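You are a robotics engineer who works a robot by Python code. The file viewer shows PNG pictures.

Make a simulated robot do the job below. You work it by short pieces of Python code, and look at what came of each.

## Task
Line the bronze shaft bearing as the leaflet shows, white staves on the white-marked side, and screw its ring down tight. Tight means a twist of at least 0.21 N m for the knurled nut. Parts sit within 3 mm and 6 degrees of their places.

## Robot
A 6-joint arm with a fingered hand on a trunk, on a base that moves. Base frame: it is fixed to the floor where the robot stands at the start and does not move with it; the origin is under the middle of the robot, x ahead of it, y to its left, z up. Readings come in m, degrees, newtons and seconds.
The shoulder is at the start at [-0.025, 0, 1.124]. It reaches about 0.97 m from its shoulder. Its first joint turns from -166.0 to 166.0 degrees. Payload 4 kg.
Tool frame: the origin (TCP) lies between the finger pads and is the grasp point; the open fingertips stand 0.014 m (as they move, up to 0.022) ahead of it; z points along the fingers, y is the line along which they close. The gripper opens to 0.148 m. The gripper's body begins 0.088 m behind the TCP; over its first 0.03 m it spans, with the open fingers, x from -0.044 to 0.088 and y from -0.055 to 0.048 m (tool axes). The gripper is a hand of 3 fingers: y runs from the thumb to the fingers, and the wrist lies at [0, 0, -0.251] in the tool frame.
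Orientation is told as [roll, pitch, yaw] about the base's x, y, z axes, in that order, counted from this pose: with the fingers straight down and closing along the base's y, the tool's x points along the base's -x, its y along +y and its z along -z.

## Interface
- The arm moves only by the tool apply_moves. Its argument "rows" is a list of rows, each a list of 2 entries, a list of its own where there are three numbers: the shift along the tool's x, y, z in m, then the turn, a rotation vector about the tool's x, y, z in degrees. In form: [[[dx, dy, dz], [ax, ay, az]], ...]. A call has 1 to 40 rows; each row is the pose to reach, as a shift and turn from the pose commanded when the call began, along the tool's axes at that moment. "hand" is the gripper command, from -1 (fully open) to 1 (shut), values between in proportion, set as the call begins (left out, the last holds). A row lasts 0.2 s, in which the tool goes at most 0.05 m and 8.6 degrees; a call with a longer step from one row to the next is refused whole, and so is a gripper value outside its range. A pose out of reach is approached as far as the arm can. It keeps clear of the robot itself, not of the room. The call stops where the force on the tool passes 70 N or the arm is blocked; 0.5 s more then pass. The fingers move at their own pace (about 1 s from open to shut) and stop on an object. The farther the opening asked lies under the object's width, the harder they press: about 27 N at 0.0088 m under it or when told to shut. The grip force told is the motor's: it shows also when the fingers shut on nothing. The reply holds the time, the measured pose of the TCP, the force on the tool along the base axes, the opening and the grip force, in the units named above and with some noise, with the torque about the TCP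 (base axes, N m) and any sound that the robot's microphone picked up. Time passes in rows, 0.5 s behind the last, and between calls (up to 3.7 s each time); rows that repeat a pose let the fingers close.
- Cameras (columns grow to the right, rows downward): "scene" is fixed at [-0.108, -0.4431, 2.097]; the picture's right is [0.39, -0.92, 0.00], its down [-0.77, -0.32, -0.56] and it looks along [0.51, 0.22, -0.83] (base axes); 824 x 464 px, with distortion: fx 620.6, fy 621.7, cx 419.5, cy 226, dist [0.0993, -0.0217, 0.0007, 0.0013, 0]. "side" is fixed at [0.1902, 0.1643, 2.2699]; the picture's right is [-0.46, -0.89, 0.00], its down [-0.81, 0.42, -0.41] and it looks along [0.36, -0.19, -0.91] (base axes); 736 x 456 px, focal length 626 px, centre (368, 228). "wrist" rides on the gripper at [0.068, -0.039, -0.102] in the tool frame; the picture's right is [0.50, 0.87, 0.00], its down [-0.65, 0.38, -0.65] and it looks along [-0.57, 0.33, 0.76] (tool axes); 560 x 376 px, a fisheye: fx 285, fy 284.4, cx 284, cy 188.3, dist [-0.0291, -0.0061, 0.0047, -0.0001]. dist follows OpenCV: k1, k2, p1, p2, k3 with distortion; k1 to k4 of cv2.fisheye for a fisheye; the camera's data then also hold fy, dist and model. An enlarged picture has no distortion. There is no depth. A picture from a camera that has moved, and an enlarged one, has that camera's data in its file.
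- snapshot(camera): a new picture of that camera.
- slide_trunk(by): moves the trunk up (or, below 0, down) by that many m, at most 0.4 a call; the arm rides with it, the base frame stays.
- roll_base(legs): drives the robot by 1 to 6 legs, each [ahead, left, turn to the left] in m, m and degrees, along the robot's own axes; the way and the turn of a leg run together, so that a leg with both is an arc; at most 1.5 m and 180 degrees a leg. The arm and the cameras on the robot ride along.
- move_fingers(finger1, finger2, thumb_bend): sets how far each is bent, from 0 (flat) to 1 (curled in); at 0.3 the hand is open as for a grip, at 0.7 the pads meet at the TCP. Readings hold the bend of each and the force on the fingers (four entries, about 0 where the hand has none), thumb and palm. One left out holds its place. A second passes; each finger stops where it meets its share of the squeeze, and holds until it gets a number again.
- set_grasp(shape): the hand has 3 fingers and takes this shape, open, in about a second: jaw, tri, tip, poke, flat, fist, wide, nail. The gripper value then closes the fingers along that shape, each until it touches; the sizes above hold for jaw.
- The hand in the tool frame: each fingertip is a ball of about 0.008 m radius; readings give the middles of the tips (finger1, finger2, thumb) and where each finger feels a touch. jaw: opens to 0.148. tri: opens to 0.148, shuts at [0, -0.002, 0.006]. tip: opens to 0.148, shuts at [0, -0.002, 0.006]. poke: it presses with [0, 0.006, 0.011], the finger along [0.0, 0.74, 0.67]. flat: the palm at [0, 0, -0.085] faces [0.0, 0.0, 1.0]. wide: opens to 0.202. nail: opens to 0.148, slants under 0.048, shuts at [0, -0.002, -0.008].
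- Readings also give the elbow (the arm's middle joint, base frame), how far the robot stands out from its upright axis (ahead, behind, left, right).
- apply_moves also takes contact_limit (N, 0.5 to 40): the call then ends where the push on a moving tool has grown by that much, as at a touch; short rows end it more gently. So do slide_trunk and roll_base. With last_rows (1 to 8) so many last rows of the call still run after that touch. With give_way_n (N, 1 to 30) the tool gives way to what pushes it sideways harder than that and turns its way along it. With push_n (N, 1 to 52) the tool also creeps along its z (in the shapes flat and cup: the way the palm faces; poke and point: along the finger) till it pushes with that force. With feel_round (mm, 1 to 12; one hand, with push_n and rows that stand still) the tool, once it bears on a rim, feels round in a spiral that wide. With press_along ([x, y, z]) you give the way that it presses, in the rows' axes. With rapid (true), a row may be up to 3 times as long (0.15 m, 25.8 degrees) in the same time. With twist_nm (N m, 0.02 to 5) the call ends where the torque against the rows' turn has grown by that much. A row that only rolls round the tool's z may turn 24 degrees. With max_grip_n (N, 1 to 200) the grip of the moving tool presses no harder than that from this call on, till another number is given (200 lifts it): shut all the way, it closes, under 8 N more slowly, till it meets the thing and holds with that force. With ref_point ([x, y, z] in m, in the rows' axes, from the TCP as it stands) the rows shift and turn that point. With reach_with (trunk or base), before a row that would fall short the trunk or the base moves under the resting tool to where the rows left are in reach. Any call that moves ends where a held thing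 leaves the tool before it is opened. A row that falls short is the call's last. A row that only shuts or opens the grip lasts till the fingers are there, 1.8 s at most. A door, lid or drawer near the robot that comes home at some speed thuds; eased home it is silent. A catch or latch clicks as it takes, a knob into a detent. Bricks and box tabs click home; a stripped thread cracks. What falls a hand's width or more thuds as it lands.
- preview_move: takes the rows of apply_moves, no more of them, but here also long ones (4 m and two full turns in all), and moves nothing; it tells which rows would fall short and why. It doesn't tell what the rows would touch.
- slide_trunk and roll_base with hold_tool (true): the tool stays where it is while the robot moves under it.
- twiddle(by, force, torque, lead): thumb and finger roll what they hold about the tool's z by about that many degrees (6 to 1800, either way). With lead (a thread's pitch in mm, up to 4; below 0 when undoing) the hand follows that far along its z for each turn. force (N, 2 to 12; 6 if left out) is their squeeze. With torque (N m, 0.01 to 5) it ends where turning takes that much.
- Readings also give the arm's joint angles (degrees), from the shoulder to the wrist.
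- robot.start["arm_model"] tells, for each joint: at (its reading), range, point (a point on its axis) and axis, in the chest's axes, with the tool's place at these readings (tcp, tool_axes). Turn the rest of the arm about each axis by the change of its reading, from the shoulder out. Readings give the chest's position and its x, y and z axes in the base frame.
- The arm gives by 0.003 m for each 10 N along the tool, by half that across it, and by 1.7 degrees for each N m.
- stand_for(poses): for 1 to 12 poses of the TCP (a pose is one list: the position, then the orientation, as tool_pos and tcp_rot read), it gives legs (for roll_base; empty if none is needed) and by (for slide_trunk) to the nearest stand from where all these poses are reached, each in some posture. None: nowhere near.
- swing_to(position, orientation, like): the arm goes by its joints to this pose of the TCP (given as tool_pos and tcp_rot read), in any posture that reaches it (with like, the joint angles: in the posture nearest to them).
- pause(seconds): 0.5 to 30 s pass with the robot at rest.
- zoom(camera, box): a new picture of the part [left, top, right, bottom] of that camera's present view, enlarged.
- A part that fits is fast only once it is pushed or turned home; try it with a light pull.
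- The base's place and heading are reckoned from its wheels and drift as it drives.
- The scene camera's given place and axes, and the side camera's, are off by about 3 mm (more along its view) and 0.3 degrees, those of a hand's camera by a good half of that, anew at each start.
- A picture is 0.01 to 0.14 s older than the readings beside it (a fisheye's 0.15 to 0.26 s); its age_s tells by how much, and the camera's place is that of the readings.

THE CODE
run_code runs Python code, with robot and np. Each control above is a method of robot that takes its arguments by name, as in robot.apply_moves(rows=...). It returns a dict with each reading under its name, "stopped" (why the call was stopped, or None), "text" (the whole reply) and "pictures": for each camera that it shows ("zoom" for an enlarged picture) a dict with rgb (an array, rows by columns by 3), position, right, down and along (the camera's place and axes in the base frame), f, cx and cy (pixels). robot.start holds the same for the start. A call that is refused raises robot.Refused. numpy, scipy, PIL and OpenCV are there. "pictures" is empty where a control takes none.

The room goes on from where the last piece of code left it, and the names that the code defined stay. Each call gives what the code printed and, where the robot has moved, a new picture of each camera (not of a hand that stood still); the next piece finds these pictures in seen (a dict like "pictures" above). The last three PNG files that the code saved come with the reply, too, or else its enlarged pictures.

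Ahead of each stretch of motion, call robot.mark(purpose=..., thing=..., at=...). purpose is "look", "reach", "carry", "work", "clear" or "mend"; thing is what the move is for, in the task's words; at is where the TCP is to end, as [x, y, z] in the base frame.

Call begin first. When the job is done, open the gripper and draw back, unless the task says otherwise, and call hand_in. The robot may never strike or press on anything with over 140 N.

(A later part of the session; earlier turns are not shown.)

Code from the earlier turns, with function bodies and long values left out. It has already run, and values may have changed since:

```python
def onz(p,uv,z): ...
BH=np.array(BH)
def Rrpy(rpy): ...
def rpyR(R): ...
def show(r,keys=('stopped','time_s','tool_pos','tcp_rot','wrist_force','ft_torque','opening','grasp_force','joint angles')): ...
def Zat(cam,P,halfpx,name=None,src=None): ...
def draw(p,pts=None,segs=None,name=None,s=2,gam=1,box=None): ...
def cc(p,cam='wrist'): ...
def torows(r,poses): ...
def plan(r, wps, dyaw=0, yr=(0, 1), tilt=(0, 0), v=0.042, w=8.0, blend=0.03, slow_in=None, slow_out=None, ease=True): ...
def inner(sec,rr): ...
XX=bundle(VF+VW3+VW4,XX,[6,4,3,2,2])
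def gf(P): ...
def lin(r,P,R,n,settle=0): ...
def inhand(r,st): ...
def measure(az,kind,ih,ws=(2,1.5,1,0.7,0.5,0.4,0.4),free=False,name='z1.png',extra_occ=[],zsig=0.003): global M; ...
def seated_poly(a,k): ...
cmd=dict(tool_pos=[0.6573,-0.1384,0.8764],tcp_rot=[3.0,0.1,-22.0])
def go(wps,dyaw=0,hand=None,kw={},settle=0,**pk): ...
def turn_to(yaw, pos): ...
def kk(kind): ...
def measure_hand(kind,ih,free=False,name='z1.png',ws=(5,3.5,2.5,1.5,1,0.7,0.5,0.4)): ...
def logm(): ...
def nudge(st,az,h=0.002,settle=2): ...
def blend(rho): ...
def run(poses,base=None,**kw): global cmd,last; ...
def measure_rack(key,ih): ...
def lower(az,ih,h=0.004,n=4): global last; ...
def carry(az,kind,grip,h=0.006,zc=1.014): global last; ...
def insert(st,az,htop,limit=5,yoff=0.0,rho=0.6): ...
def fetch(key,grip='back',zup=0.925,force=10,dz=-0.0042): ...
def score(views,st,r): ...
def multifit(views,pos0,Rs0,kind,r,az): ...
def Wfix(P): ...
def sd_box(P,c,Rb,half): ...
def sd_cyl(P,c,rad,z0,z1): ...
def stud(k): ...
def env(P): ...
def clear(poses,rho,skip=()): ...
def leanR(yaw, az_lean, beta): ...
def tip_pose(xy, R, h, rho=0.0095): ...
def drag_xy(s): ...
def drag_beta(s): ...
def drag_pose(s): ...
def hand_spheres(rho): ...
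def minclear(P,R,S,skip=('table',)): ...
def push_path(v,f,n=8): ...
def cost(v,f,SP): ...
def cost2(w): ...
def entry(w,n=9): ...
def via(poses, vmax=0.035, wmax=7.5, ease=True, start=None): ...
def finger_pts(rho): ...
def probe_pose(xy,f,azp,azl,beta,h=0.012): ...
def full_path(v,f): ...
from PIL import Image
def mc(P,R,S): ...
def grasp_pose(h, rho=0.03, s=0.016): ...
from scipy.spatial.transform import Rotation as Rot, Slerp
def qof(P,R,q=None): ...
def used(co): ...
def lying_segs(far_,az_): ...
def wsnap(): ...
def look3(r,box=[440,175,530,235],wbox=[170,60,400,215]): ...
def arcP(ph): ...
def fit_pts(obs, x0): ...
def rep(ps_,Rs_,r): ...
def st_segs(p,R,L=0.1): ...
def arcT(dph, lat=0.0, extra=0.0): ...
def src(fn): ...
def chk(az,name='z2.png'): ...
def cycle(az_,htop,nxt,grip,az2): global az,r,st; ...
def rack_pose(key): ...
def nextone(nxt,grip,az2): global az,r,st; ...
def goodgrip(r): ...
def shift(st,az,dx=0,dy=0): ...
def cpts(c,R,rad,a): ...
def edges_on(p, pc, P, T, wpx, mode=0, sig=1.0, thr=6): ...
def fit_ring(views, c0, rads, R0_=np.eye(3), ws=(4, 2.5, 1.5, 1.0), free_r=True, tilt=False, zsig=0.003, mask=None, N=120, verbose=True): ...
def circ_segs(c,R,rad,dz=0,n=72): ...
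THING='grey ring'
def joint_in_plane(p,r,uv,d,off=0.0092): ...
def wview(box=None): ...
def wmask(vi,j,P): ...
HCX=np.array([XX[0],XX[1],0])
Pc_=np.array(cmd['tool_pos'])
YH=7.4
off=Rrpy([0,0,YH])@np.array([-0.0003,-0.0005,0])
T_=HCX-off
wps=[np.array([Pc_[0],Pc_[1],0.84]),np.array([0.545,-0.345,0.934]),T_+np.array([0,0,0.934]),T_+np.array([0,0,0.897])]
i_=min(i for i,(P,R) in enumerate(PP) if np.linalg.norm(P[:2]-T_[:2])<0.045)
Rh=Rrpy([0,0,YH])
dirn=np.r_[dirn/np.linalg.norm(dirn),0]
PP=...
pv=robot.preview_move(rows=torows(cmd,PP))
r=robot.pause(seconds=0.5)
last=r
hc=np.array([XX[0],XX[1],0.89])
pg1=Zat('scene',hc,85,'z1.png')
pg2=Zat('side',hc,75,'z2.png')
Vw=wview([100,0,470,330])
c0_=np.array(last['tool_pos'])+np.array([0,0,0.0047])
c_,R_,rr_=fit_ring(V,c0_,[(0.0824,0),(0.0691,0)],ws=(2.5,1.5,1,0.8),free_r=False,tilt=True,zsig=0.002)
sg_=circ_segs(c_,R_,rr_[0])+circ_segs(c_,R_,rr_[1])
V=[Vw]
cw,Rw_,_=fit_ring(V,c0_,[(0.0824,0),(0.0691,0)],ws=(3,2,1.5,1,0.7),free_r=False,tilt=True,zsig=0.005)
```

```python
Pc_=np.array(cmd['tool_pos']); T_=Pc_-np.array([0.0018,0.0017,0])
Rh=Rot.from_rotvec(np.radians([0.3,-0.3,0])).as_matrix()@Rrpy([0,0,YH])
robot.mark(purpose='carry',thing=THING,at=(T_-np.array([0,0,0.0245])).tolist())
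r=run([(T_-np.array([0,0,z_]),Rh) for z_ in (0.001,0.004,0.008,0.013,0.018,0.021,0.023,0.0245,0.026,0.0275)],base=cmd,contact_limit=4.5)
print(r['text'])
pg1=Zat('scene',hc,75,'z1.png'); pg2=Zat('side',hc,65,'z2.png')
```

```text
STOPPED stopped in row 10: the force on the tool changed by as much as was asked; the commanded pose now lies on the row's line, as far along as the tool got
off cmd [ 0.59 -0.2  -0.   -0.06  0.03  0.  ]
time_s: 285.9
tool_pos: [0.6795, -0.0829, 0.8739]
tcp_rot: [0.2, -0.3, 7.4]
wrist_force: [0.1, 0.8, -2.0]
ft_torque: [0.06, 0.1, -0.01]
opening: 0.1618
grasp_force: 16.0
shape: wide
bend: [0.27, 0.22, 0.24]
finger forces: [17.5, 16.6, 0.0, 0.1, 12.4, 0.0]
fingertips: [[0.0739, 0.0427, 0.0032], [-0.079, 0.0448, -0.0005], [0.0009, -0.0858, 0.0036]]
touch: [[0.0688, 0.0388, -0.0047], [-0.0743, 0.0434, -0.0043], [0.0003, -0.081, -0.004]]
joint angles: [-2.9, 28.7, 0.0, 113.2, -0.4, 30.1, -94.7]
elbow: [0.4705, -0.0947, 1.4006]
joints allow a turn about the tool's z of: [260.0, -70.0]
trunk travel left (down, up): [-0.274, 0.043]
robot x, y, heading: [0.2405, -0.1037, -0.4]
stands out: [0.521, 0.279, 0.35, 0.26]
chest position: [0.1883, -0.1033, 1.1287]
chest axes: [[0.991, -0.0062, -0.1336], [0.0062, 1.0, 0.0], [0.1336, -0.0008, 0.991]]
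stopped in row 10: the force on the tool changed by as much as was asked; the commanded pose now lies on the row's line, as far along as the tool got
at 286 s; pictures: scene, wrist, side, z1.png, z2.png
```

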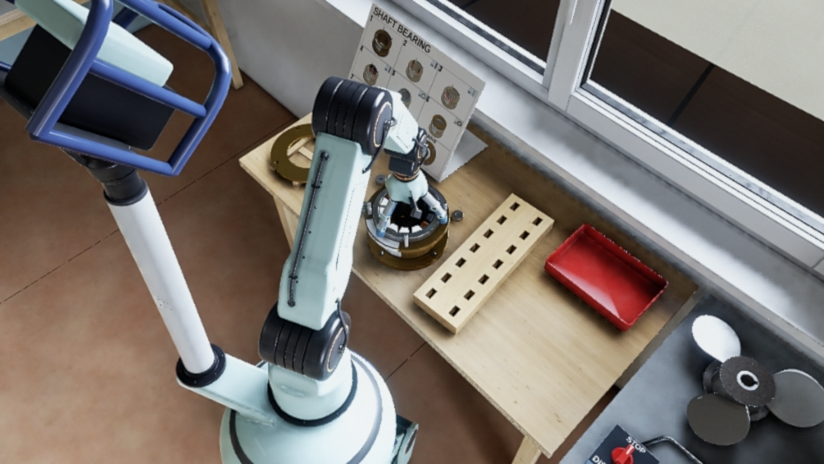

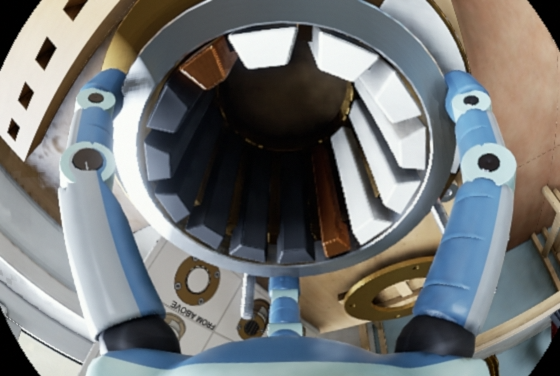

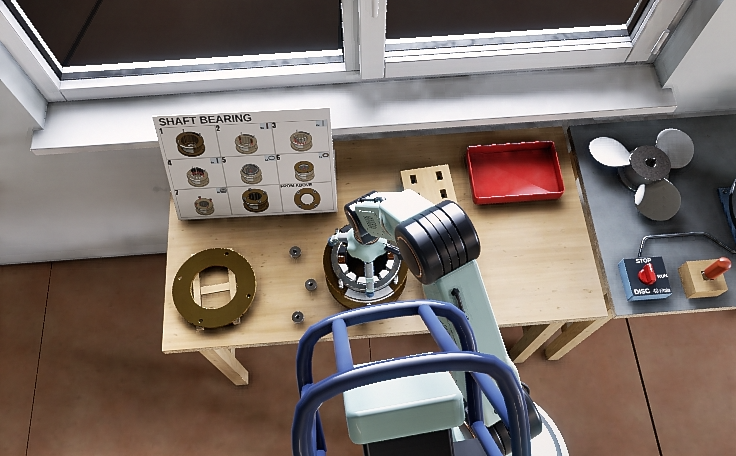

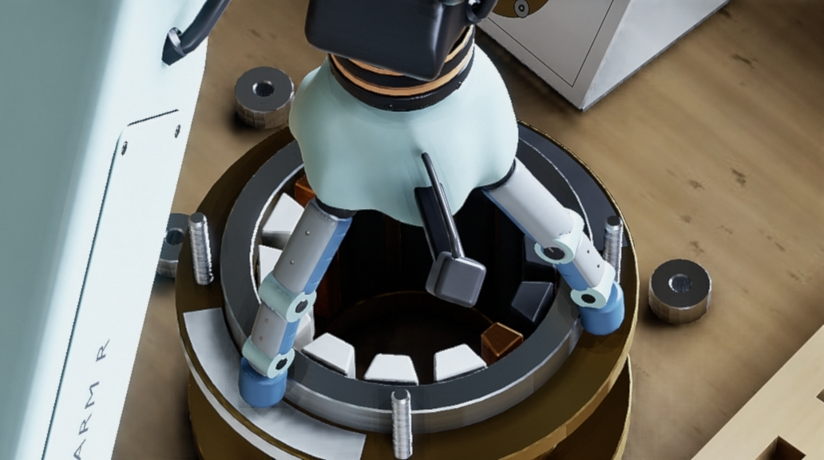

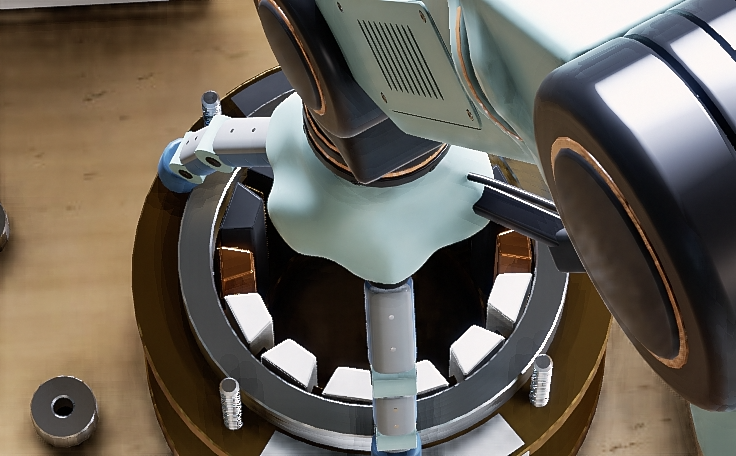

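```python
bc=Wfix(np.array([0.8125,0.2777,0.778])); print(bc,BH)
pb1=Zat('scene',bc,78); pb2=Zat('side',bc,74)
V=[(pb1,cc(pb1,'scene')),(pb2,cc(pb2,'side'))]
bc,bR,brr=fit_ring(V,bc,[(0.1035,0),(0.0583,0)],ws=(4,2.5,1.5,1,0.8))
sg_=circ_segs(bc,bR,brr[0])+circ_segs(bc,bR,brr[1])+circ_segs(bc,bR,brr[0],-0.008)
draw(V[0][1],segs=sg_,name='z1.png',s=2); draw(V[1][1],segs=sg_,name='z2.png',s=2)
pw=robot.zoom(camera='wrist',box=[335,250,435,330])['pictures']['zoom']; Image.fromarray(pw['rgb']).resize((1000,1000)).save('z3.png')
```

```text
[0.8199 0.2765 0.7781] [[0.8804 0.2164 0.7777]
 [0.7514 0.2097 0.7781]
 [0.7451 0.3388 0.7781]
 [0.8741 0.3453 0.7775]]
ring [0.82   0.277  0.7776] tilt [-0. -0.] radii [0.1041 0.0586] [(50, 0.5), (74, 0.51), (117, 0.12), (105, 0.13)]
at 286 s; pictures: z1.png, z2.png, z3.png
```

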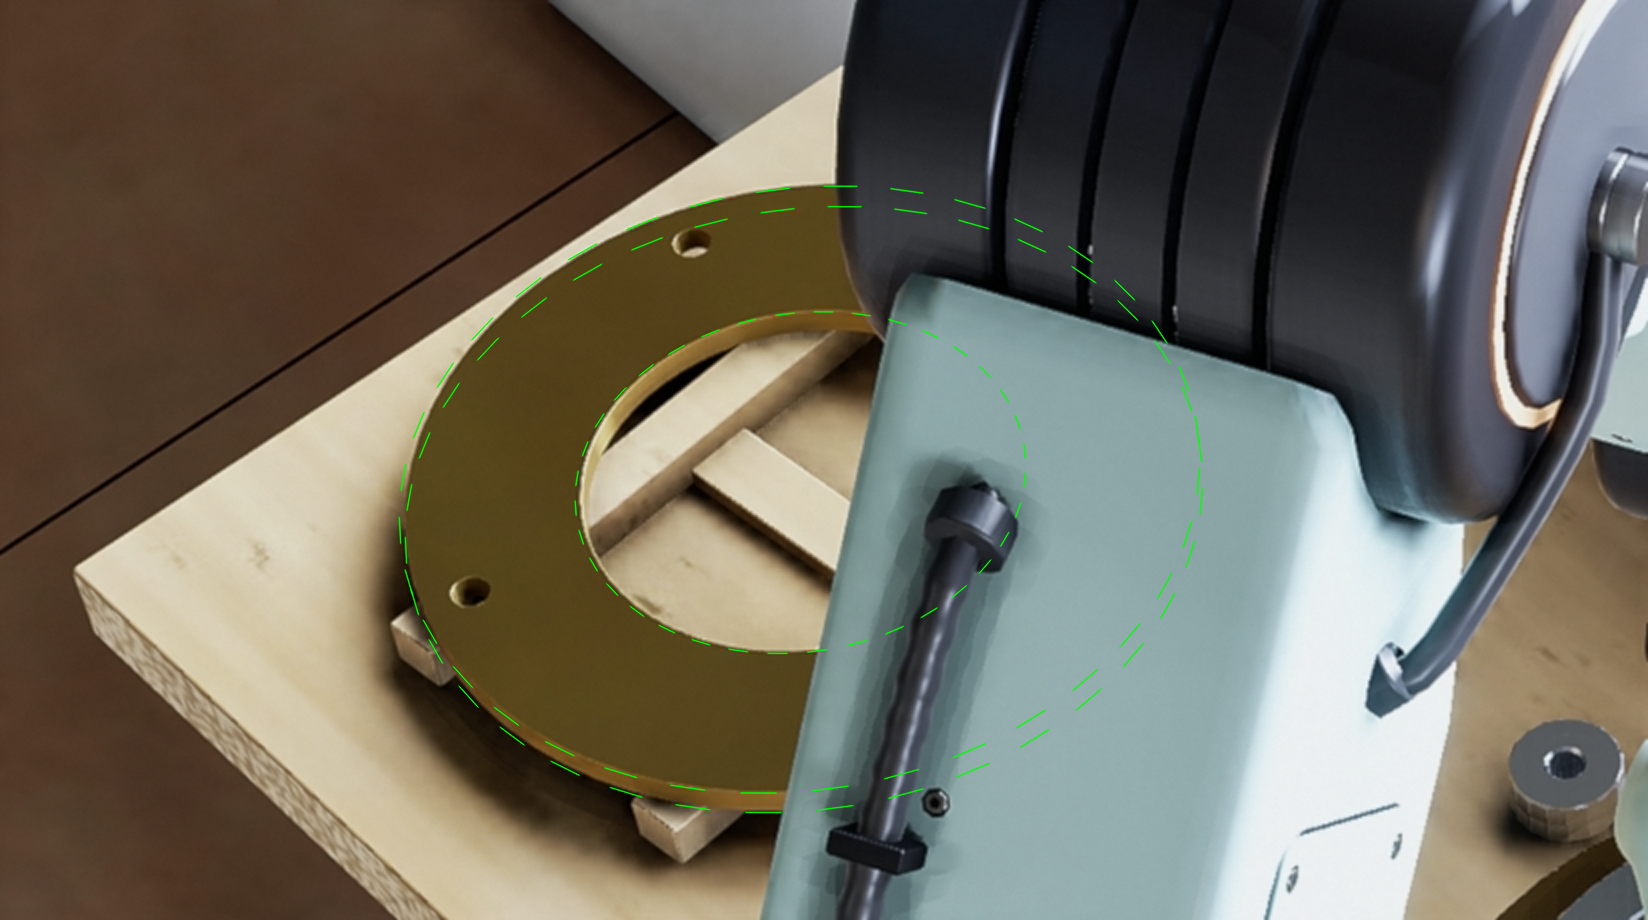

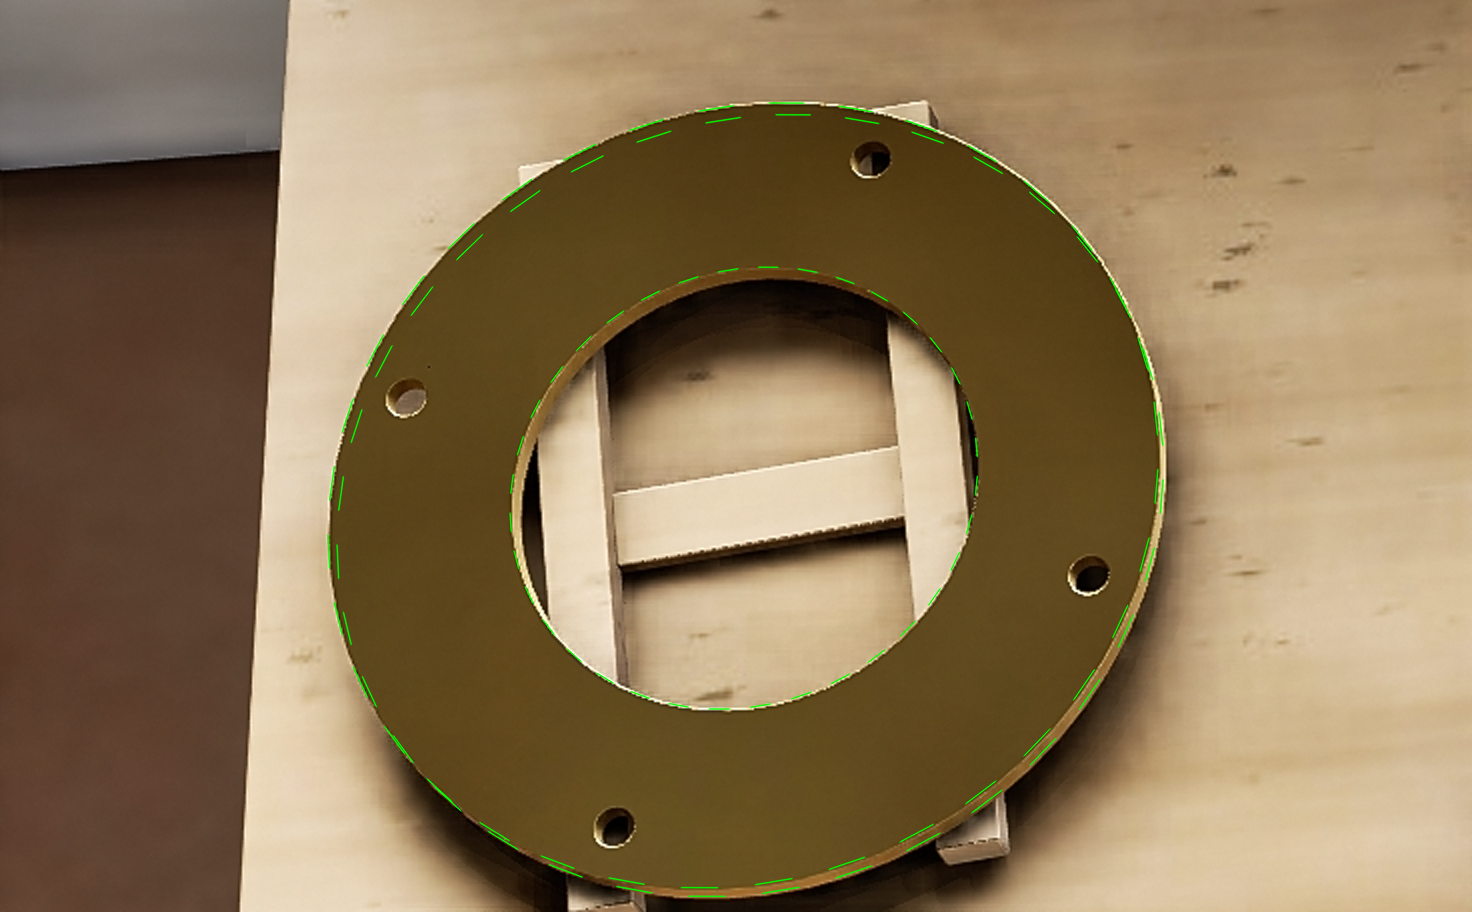

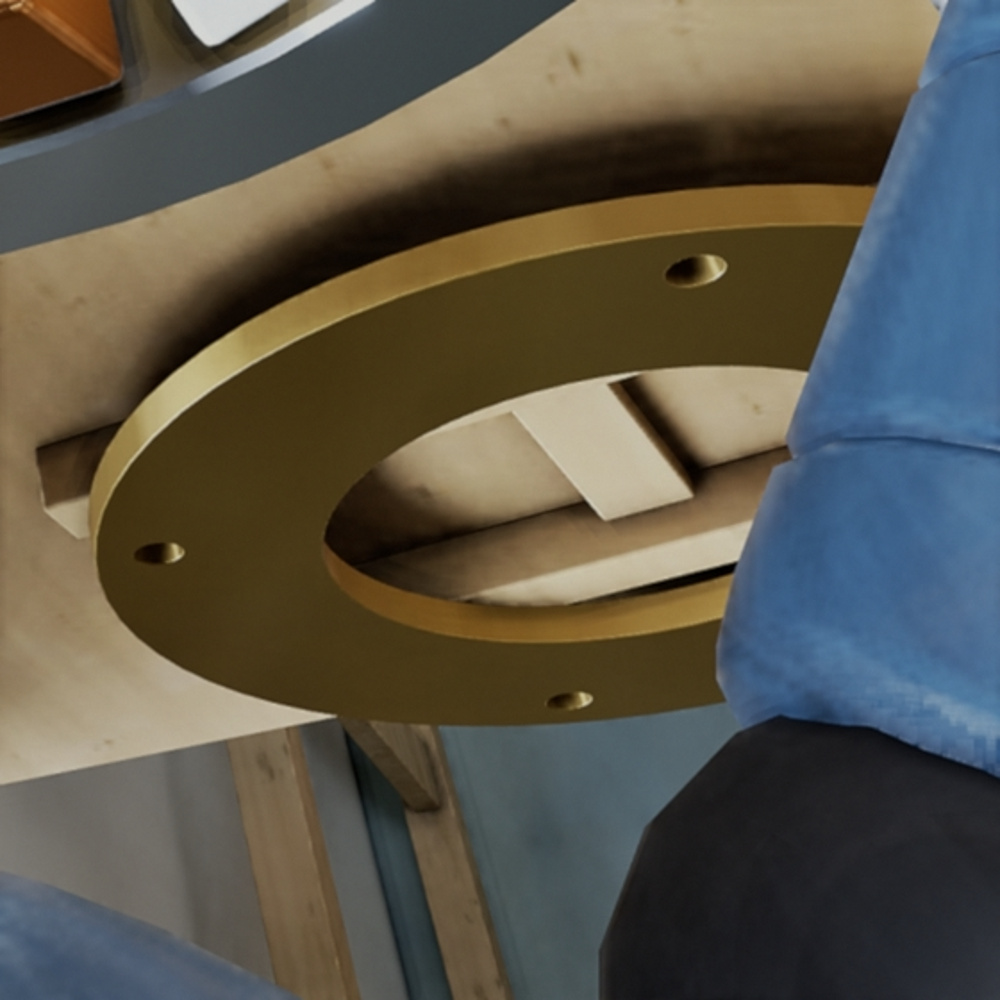

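```python
c1=V[1][1]; c2=V[0][1]
Hs=np.array([onz(c1,(u/2,v_/2),0.7776) for u,v_ in ((870,160),(1089,575),(614,827),(406,398))])
print(Hs,Hs.mean(0),np.degrees(np.arctan2(Hs[:,1]-Hs[:,1].mean(),Hs[:,0]-Hs[:,0].mean())),np.linalg.norm(Hs[:,:2]-Hs[:,:2].mean(0),axis=1))
for uv in ((690,243),(470,591)): print(onz(c2,(uv[0]/2,uv[1]/2),0.7776))
B_=np.array([onz(c1,(u/2,v_/2),0.7696) for u,v_ in ((594,355),(616,680),(538,440),(549,620),(887,320),(915,618),(953,375),(967,530))])
azb=np.degrees(np.arctan2(*(B_[0]-B_[1])[[1,0]])); lb=np.array([-np.sin(np.radians(azb)),np.cos(np.radians(azb)),0]); print(azb,(B_-bc)@lb)
cpos=np.array(last['chest position']);cax=np.array(last['chest axes']);q0=np.array(last['joint angles'])
for z_ in (0.776,0.80,0.86,0.93):
    print(z_,qof(np.array([bc[0],bc[1],z_]),Rrpy([0,0,33])))
pv=robot.preview_move(rows=torows(cmd,[(np.array([XX[0],XX[1],0.94]),Rrpy([0,0,7.4])),(np.array([bc[0],bc[1],0.84]),Rrpy([0,0,33])),(np.array([bc[0],bc[1],0.783]),Rrpy([0,0,33]))])); print(pv['text'])
print(robot.stand_for(poses=[[[bc[0],bc[1],0.783],[0,0,33]],[[XX[0],XX[1],0.94],[0,0,7.4]],[[bc[0],bc[1],0.84],[0,0,33]]])['text'])
```

```text
[[0.8876 0.2157 0.7776]
 [0.7581 0.2089 0.7776]
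 [0.7517 0.3381 0.7776]
 [0.881  0.3447 0.7776]] [0.8196 0.2769 0.7776] [ -41.9986 -132.1396  137.9285   47.866 ] [0.0914 0.0916 0.0914 0.0915]
[0.8821 0.3442 0.7776]
[0.7534 0.3376 0.7776]
-17.342235235957936 [ 0.0369  0.0369  0.0524  0.0525 -0.0377 -0.0381 -0.0531 -0.053 ]
0.776 (array([-32.3168,  79.0201,   0.    ,  25.7048,  -4.3895,  68.8301, -89.6889]), np.float64(1.3108604263975804e-11))
0.8 (array([-32.4539,  75.4808,   0.    ,  29.125 ,  -4.4024,  68.9591, -89.5569]), np.float64(5.236314256002486e-14))
0.86 (array([-32.8013,  68.9675,   0.    ,  32.7097,  -4.3637,  71.9049, -89.4365]), np.float64(3.1087013811043152e-09))
0.93 (array([-33.215 ,  64.2753,   0.    ,  30.8009,  -4.2799,  78.518 , -89.5288]), np.float64(1.1474527110555857e-08))
every row is in reach
fingertips at the last pose, as now bent (base frame): [[0.735, 0.272, 0.779], [0.862, 0.357, 0.783], [0.867, 0.204, 0.78]]
Traceback (most recent call last):
  File "code160", line 12, in <module>
    print(robot.stand_for(poses=[[[bc[0],bc[1],0.783],[0,0,33]],[[XX[0],XX[1],0.94],[0,0,7.4]],[[bc[0],bc[1],0.84],[0,0,33]]])['text'])
          ~~~~~~~~~~~~~~~^^^^^^^^^^^^^^^^^^^^^^^^^^^^^^^^^^^^^^^^^^^^^^^^^^^^^^^^^^^^^^^^^^^^^^^^^^^^^^^^^^^^^^^^^^^^^^^^^^^^^
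Refused: a pose must be a list of 6 entries
at 286 s; pictures: scene, wrist, side
```

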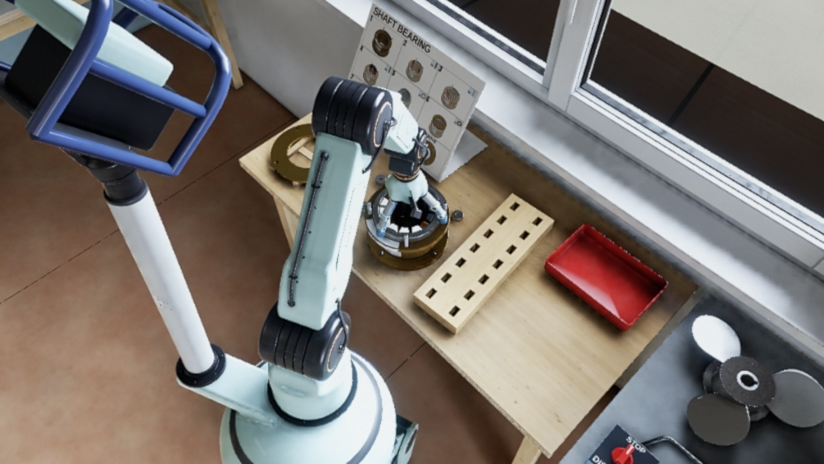

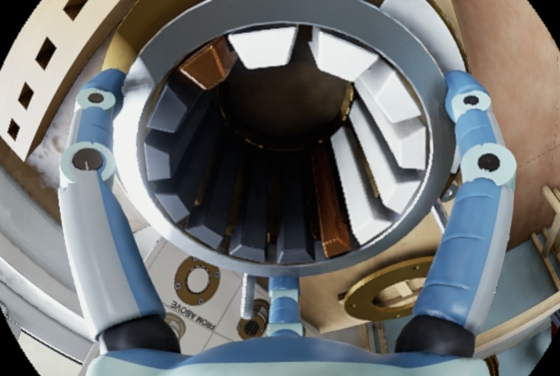

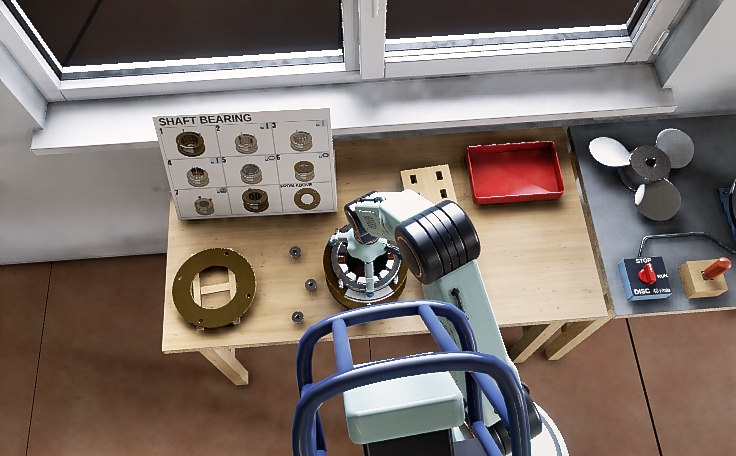

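```python
bc=np.array([0.8198,0.2769,0.7776]); YB=42.7
Pc_=np.array(cmd['tool_pos']); Ph=np.array([bc[0],bc[1],0.825])
wps=[np.array([Pc_[0],Pc_[1],0.938]),np.array([0.765,0.135,0.925]),np.array([bc[0]-0.004,bc[1]-0.01,0.86]),Ph]
PP=plan(cmd,wps,dyaw=YB-cmd['tcp_rot'][2],yr=(0.2,0.9),blend=[0.022,0.06,0.04],slow_out=0.004,slow_in=0.008)
print(len(PP),clear(PP,0.098))
pv=robot.preview_move(rows=torows(cmd,PP)); print(pv['text'])
if 'every row is in reach' in pv['text']:
    robot.mark(purpose='clear',thing='grey ring',at=wps[0].tolist())
    THING='bronze ring'
    robot.mark(purpose='reach',thing=THING,at=[float(bc[0]),float(bc[1]),0.785])
    r=run(PP,base=cmd,hand=-0.78); show(r)
    pg1=Zat('scene',np.array([XX[0],XX[1],0.877]),70); pg2=Zat('side',np.array([XX[0],XX[1],0.877]),62)
    V=[(pg1,cc(pg1,'scene')),(pg2,cc(pg2,'side'))]
    c_,R_,rr_=fit_ring(V,np.array([XX[0],XX[1],0.8772]),[(0.0824,0),(0.0691,0)],ws=(2.5,1.5,1,0.8),free_r=False,tilt=True,zsig=0.002)
    print('grey ring offset',1000*(c_[:2]-XX[:2]))
    sg_=circ_segs(c_,R_,rr_[0])+circ_segs(c_,R_,rr_[1])
    draw(V[0][1],segs=sg_,name='z1.png',s=1.5); draw(V[1][1],segs=sg_,name='z2.png',s=1.5)
```

```text
16 {'flange': (13.6, 0, 'tip'), 'body': (19.3, 0, 'tip'), 'staves': (18.2, 0, 'link'), 'stud': (9.3, 0, 'link')}
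every row is in reach
fingertips at the last pose, as now bent (base frame): [[0.736, 0.258, 0.821], [0.848, 0.363, 0.825], [0.878, 0.213, 0.822]]
off cmd [-1.   -0.6  -0.4  -0.07 -0.07 -0.1 ]
{'stopped': None, 'time_s': 289.5, 'tool_pos': [0.8188, 0.2763, 0.8246], 'tcp_rot': [-0.1, 0.0, 42.6], 'wrist_force': [-0.7, 0.1, 0.3], 'ft_torque': [0.03, 0.06, 0.0], 'opening': 0.1785, 'grasp_force': 0.0, 'joint angles': [-32.6, 72.2, 0.0, 32.0, -4.5, 69.5, -99.1]}
ring [ 0.6823 -0.0809  0.8772] tilt [0.19 0.34] radii [0.0824 0.0691] [(120, 0.1), (117, 0.21), (117, 0.12), (119, 0.12)]
grey ring offset [1.3143 0.4782]
at 290 s; pictures: scene, wrist, side, z1.png, z2.png
```

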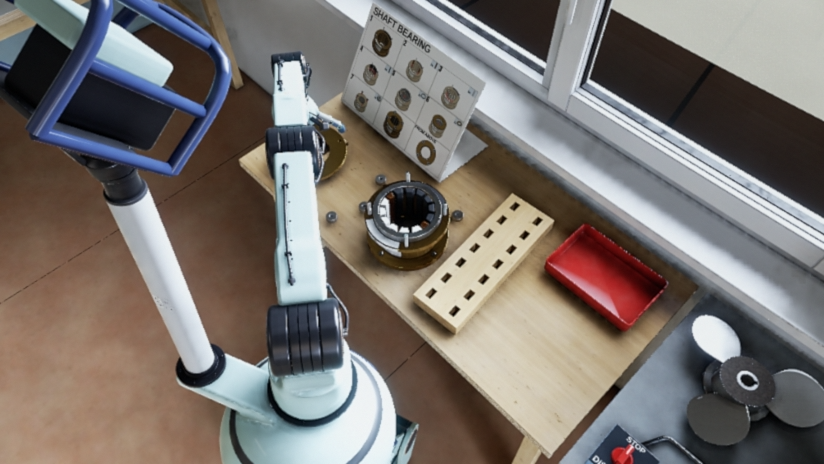

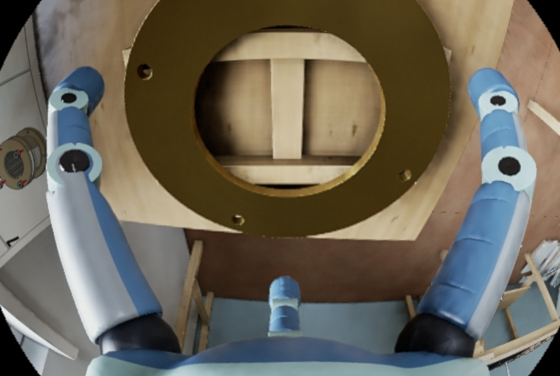

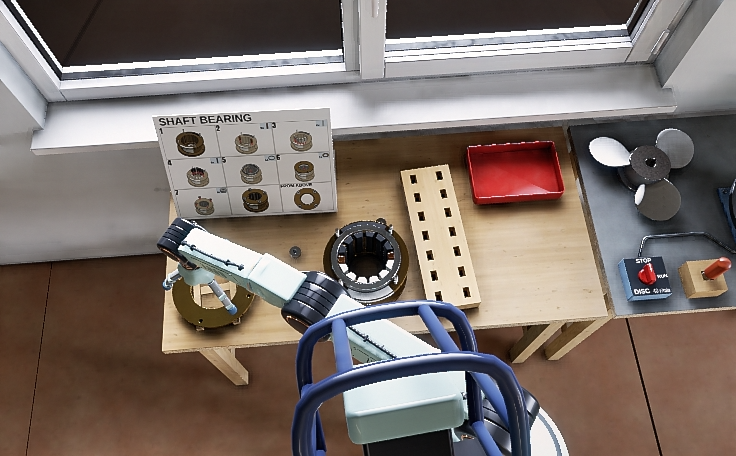

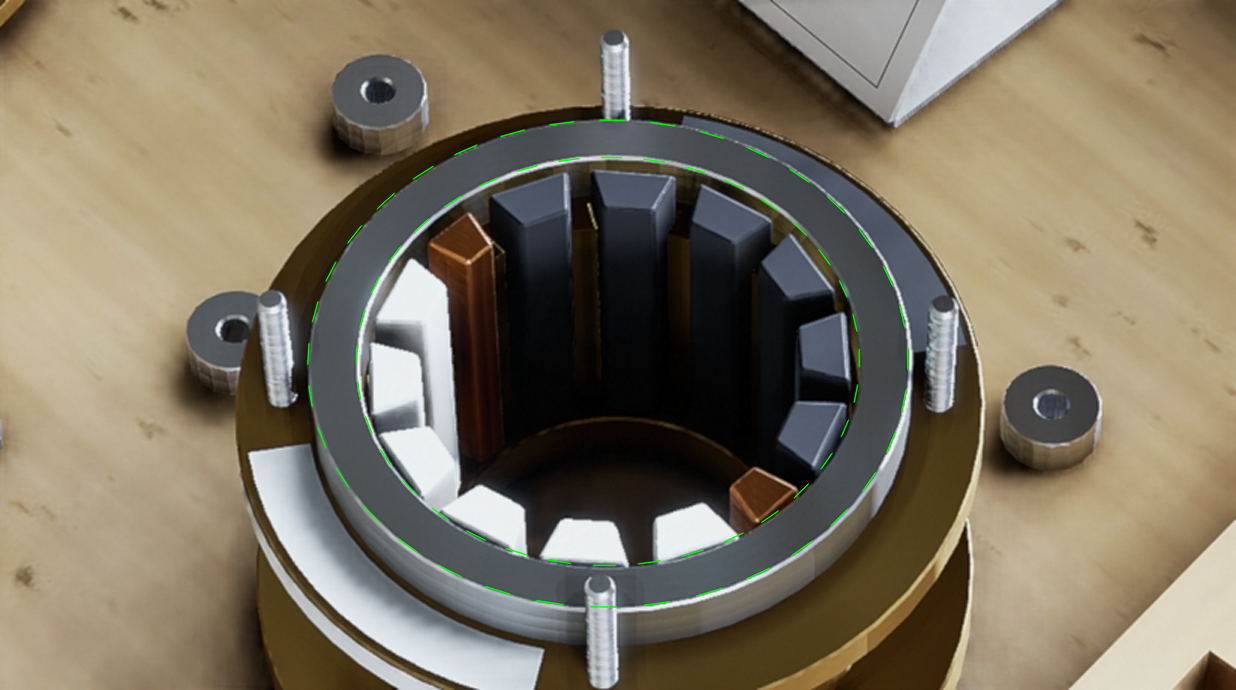

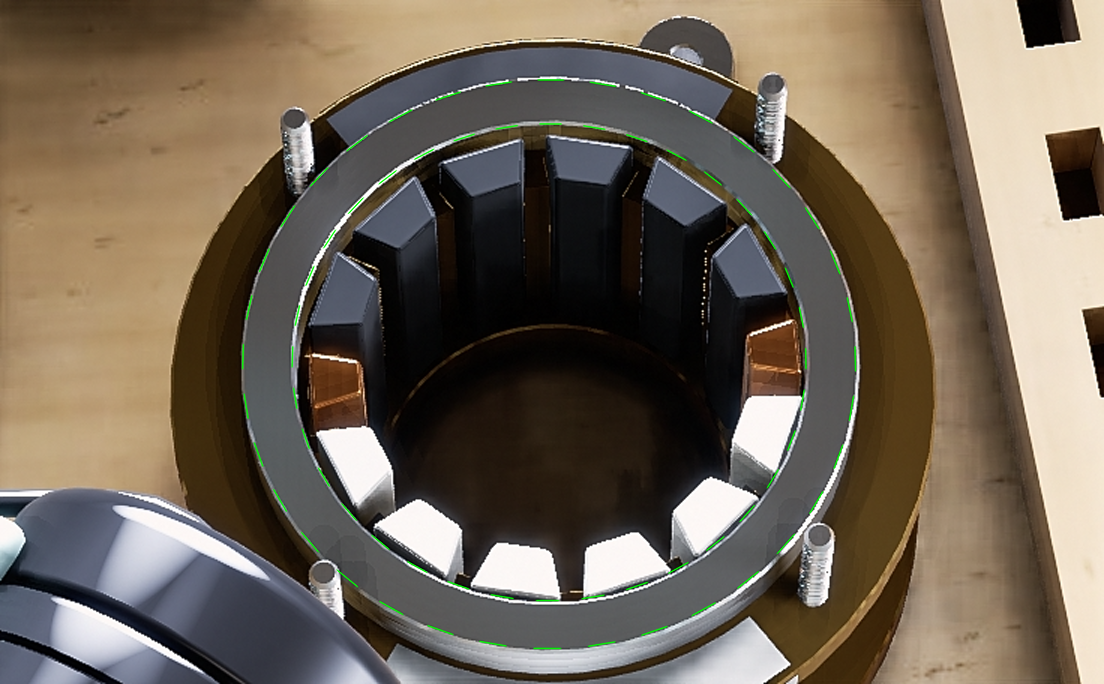

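```python
ims=[];SV=[]
for k in range(4):
    P=np.array([*stud(k)[:2],0.902]); row=[];vs=[]
    for cam in ('scene','side'):
        p=Zat(cam,P,10); c=cc(p,cam); vs.append((p,c))
    c_,R_,rr_=fit_ring(vs,np.array([*stud(k)[:2],0.904]),[(0.003,0)],ws=(1.2,0.8,0.5,0.4),free_r=True,zsig=0.002,N=48)
    SV.append(c_); print(k,1000*(c_[:2]-stud(k)[:2]),np.degrees(np.arctan2(c_[1]-XX[1],c_[0]-XX[0])),np.linalg.norm(c_[:2]-XX[:2]))
    for p,c in vs:
        draw(c,segs=circ_segs(c_,R_,rr_[0],n=24),name='tmp.png',s=1)
        im=Image.open('tmp.png'); w_,h_=im.size; row.append(np.array(im.crop((w_//2-200,0,w_//2+200,440)))[:,:,:3])
    ims.append(np.vstack(row))
Image.fromarray(np.hstack(ims)).save('z1.png'); SV=np.array(SV); print(SV,SV.mean(0),XX[:4])
Vw=wview([110,0,460,260]); V=[Vw]
cw,Rw_,rw=fit_ring(V,bc,[(0.1041,0),(0.0586,0)],ws=(4,2.5,1.5,1,0.7),free_r=False,tilt=False,zsig=0.005)
print('ring minus TCP',1000*(cw-np.array(last['tool_pos'])),'cmd',cmd)
draw(Vw[1],segs=circ_segs(cw,Rw_,rw[0])+circ_segs(cw,Rw_,rw[1])+circ_segs(cw,Rw_,rw[1],-0.008),name='z3.png',s=2)
```

```text
ring [0.6467 0.003  0.9042] tilt [-0.  0.] radii [0.0031] [(48, 0.09), (43, 0.11)]
0 [0.5936 0.0149] 112.10074801232747 0.09108882818049717
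ring [ 0.5962 -0.1159  0.9056] tilt [-0.  0.] radii [0.0031] [(41, 0.05), (48, 0.08)]
1 [-0.465   0.3458] -157.86158022099252 0.09159902074823487
ring [ 0.7154 -0.1657  0.905 ] tilt [0. 0.] radii [0.0029] [(48, 0.02), (42, 0.03)]
2 [-0.484   0.0301] -67.82472406645012 0.09108836571410102
ring [ 0.7657 -0.0468  0.9044] tilt [0. 0.] radii [0.0029] [(42, 0.06), (46, 0.05)]
3 [ 0.2734 -0.2848] 22.219056068448577 0.09144464693502338
[[ 0.6467  0.003   0.9042]
 [ 0.5962 -0.1159  0.9056]
 [ 0.7154 -0.1657  0.905 ]
 [ 0.7657 -0.0468  0.9044]] [ 0.681  -0.0814  0.9048] [ 0.681  -0.0814  0.8589 67.4494]
ring [0.8185 0.2753 0.7767] tilt [-0. -0.] radii [0.1041 0.0586] [(111, 0.13), (98, 0.13)]
ring minus TCP [ -0.3461  -1.0359 -47.9278] cmd {'tool_pos': array([0.8196, 0.2768, 0.8249]), 'tcp_rot': array([-0.015,  0.   , 42.685])}
at 290 s; pictures: tmp.png, z1.png, z3.png
```

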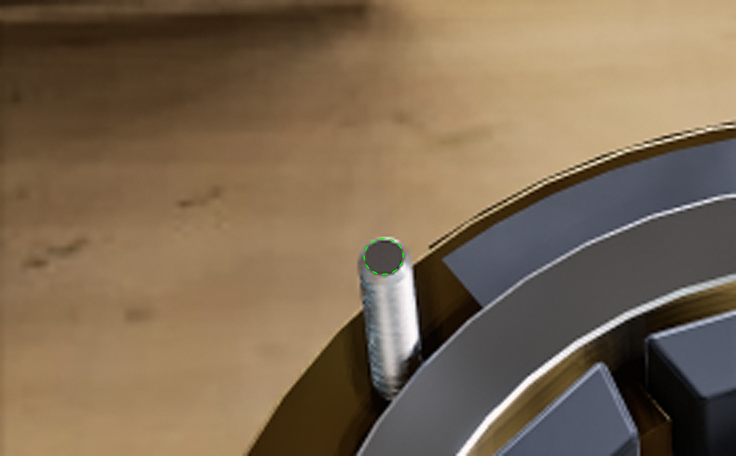

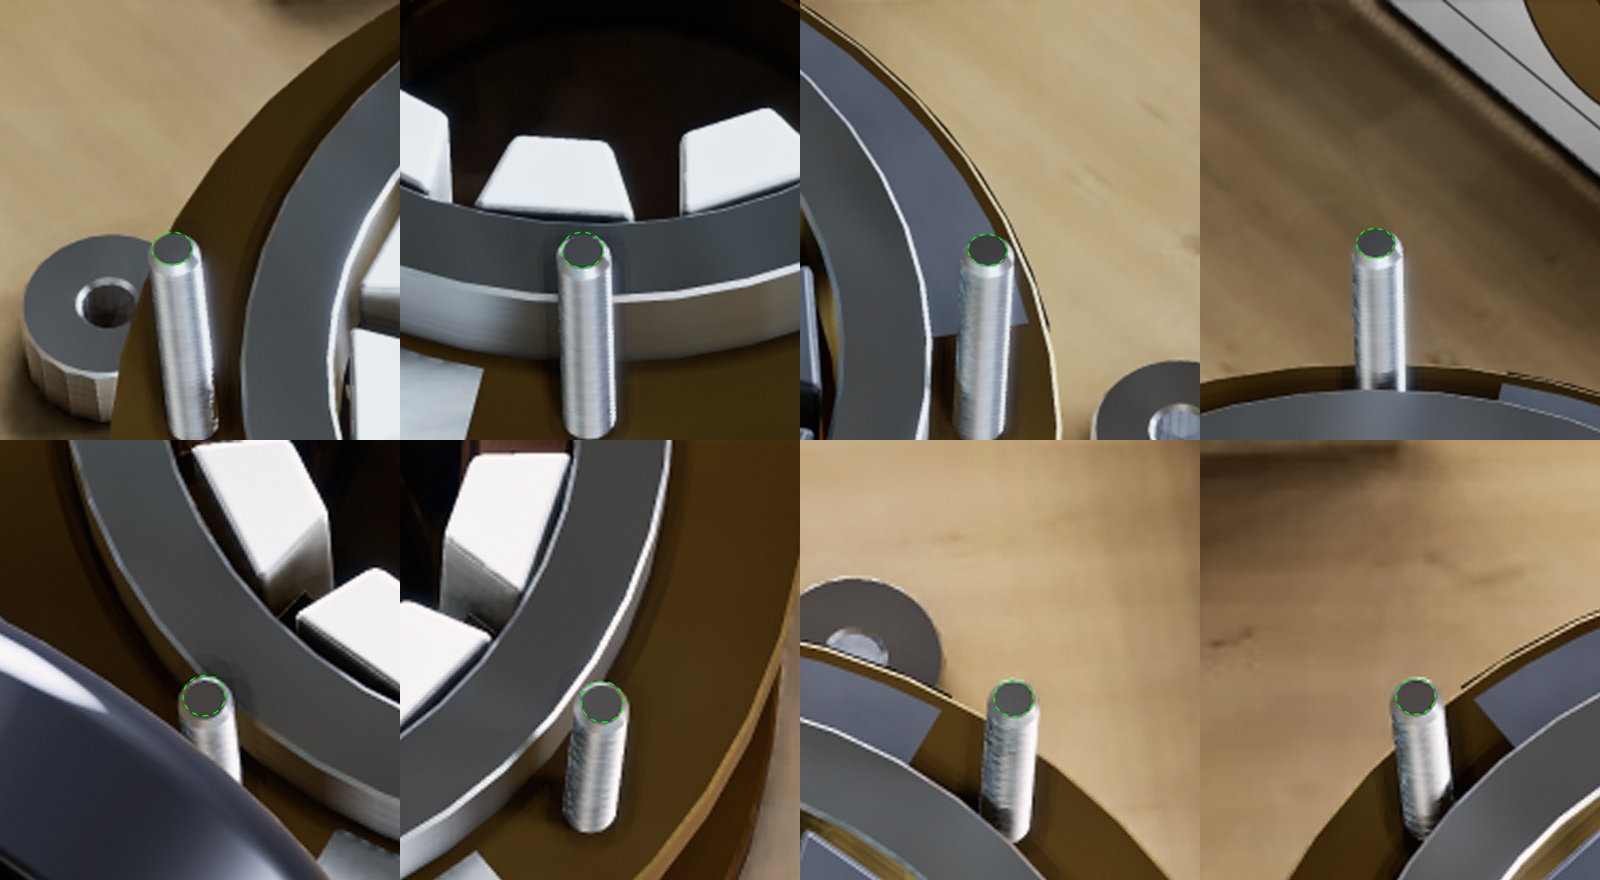

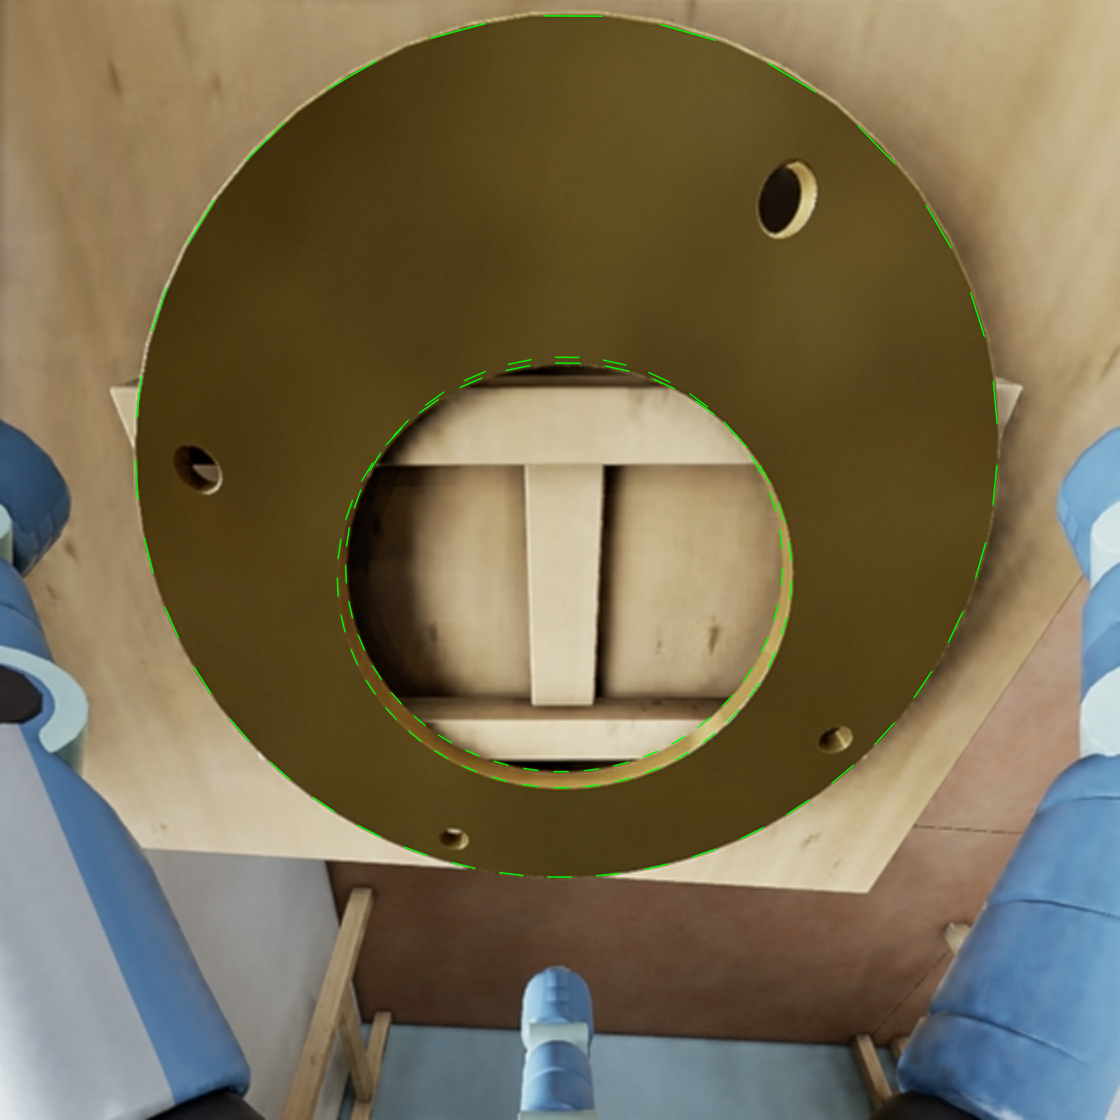

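```python
Rb=Rrpy([0,0,YB]); Tb=np.array([0.8193,0.2762,0])
r=run([(Tb+np.array([0,0,z_]),Rb) for z_ in (0.820,0.815,0.810,0.805,0.80,0.795,0.791,0.788,0.786,0.7845,0.783,0.7815,0.780)],base=cmd,hand=0.297,contact_limit=2.5)
print(r['text'])
pw=wsnap(); Image.fromarray(pw['rgb']).resize((1680,1128)).save('z3.png')
Zat('side',bc,50,'z2.png')
```

```text
STOPPED stopped in row 8: the force on the tool changed by as much as was asked; the commanded pose now lies on the row's line, as far along as the tool got
off cmd [-0.5  -0.7  -0.   -0.08 -0.21 -0.1 ]
time_s: 291.6
tool_pos: [0.8188, 0.2755, 0.7944]
tcp_rot: [-0.2, -0.1, 42.6]
wrist_force: [0.5, 0.8, 0.5]
ft_torque: [0.01, -0.02, -0.03]
opening: 0.074
grasp_force: 2.8
shape: wide
bend: [0.5, 0.5, 0.49]
finger forces: [0.0, 0.0, 0.1, 0.1, 0.0, 0.0]
fingertips: [[0.0371, 0.0213, 0.0062], [-0.0376, 0.0225, 0.0068], [-0.0006, -0.0453, 0.0059]]
joint angles: [-32.4, 75.4, 0.0, 30.0, -4.6, 68.1, -99.2]
elbow: [0.5396, 0.0924, 1.1392]
joints allow a turn about the tool's z of: [270.0, -70.0]
trunk travel left (down, up): [-0.274, 0.043]
robot x, y, heading: [0.2404, -0.1037, -0.4]
stands out: [0.635, 0.279, 0.458, 0.26]
chest position: [0.1881, -0.1034, 1.1286]
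chest axes: [[0.991, -0.0061, -0.1335], [0.0062, 1.0, 0.0], [0.1335, -0.0009, 0.9911]]
stopped in row 8: the force on the tool changed by as much as was asked; the commanded pose now lies on the row's line, as far along as the tool got
at 292 s; pictures: scene, wrist, side, z3.png, z2.png
```

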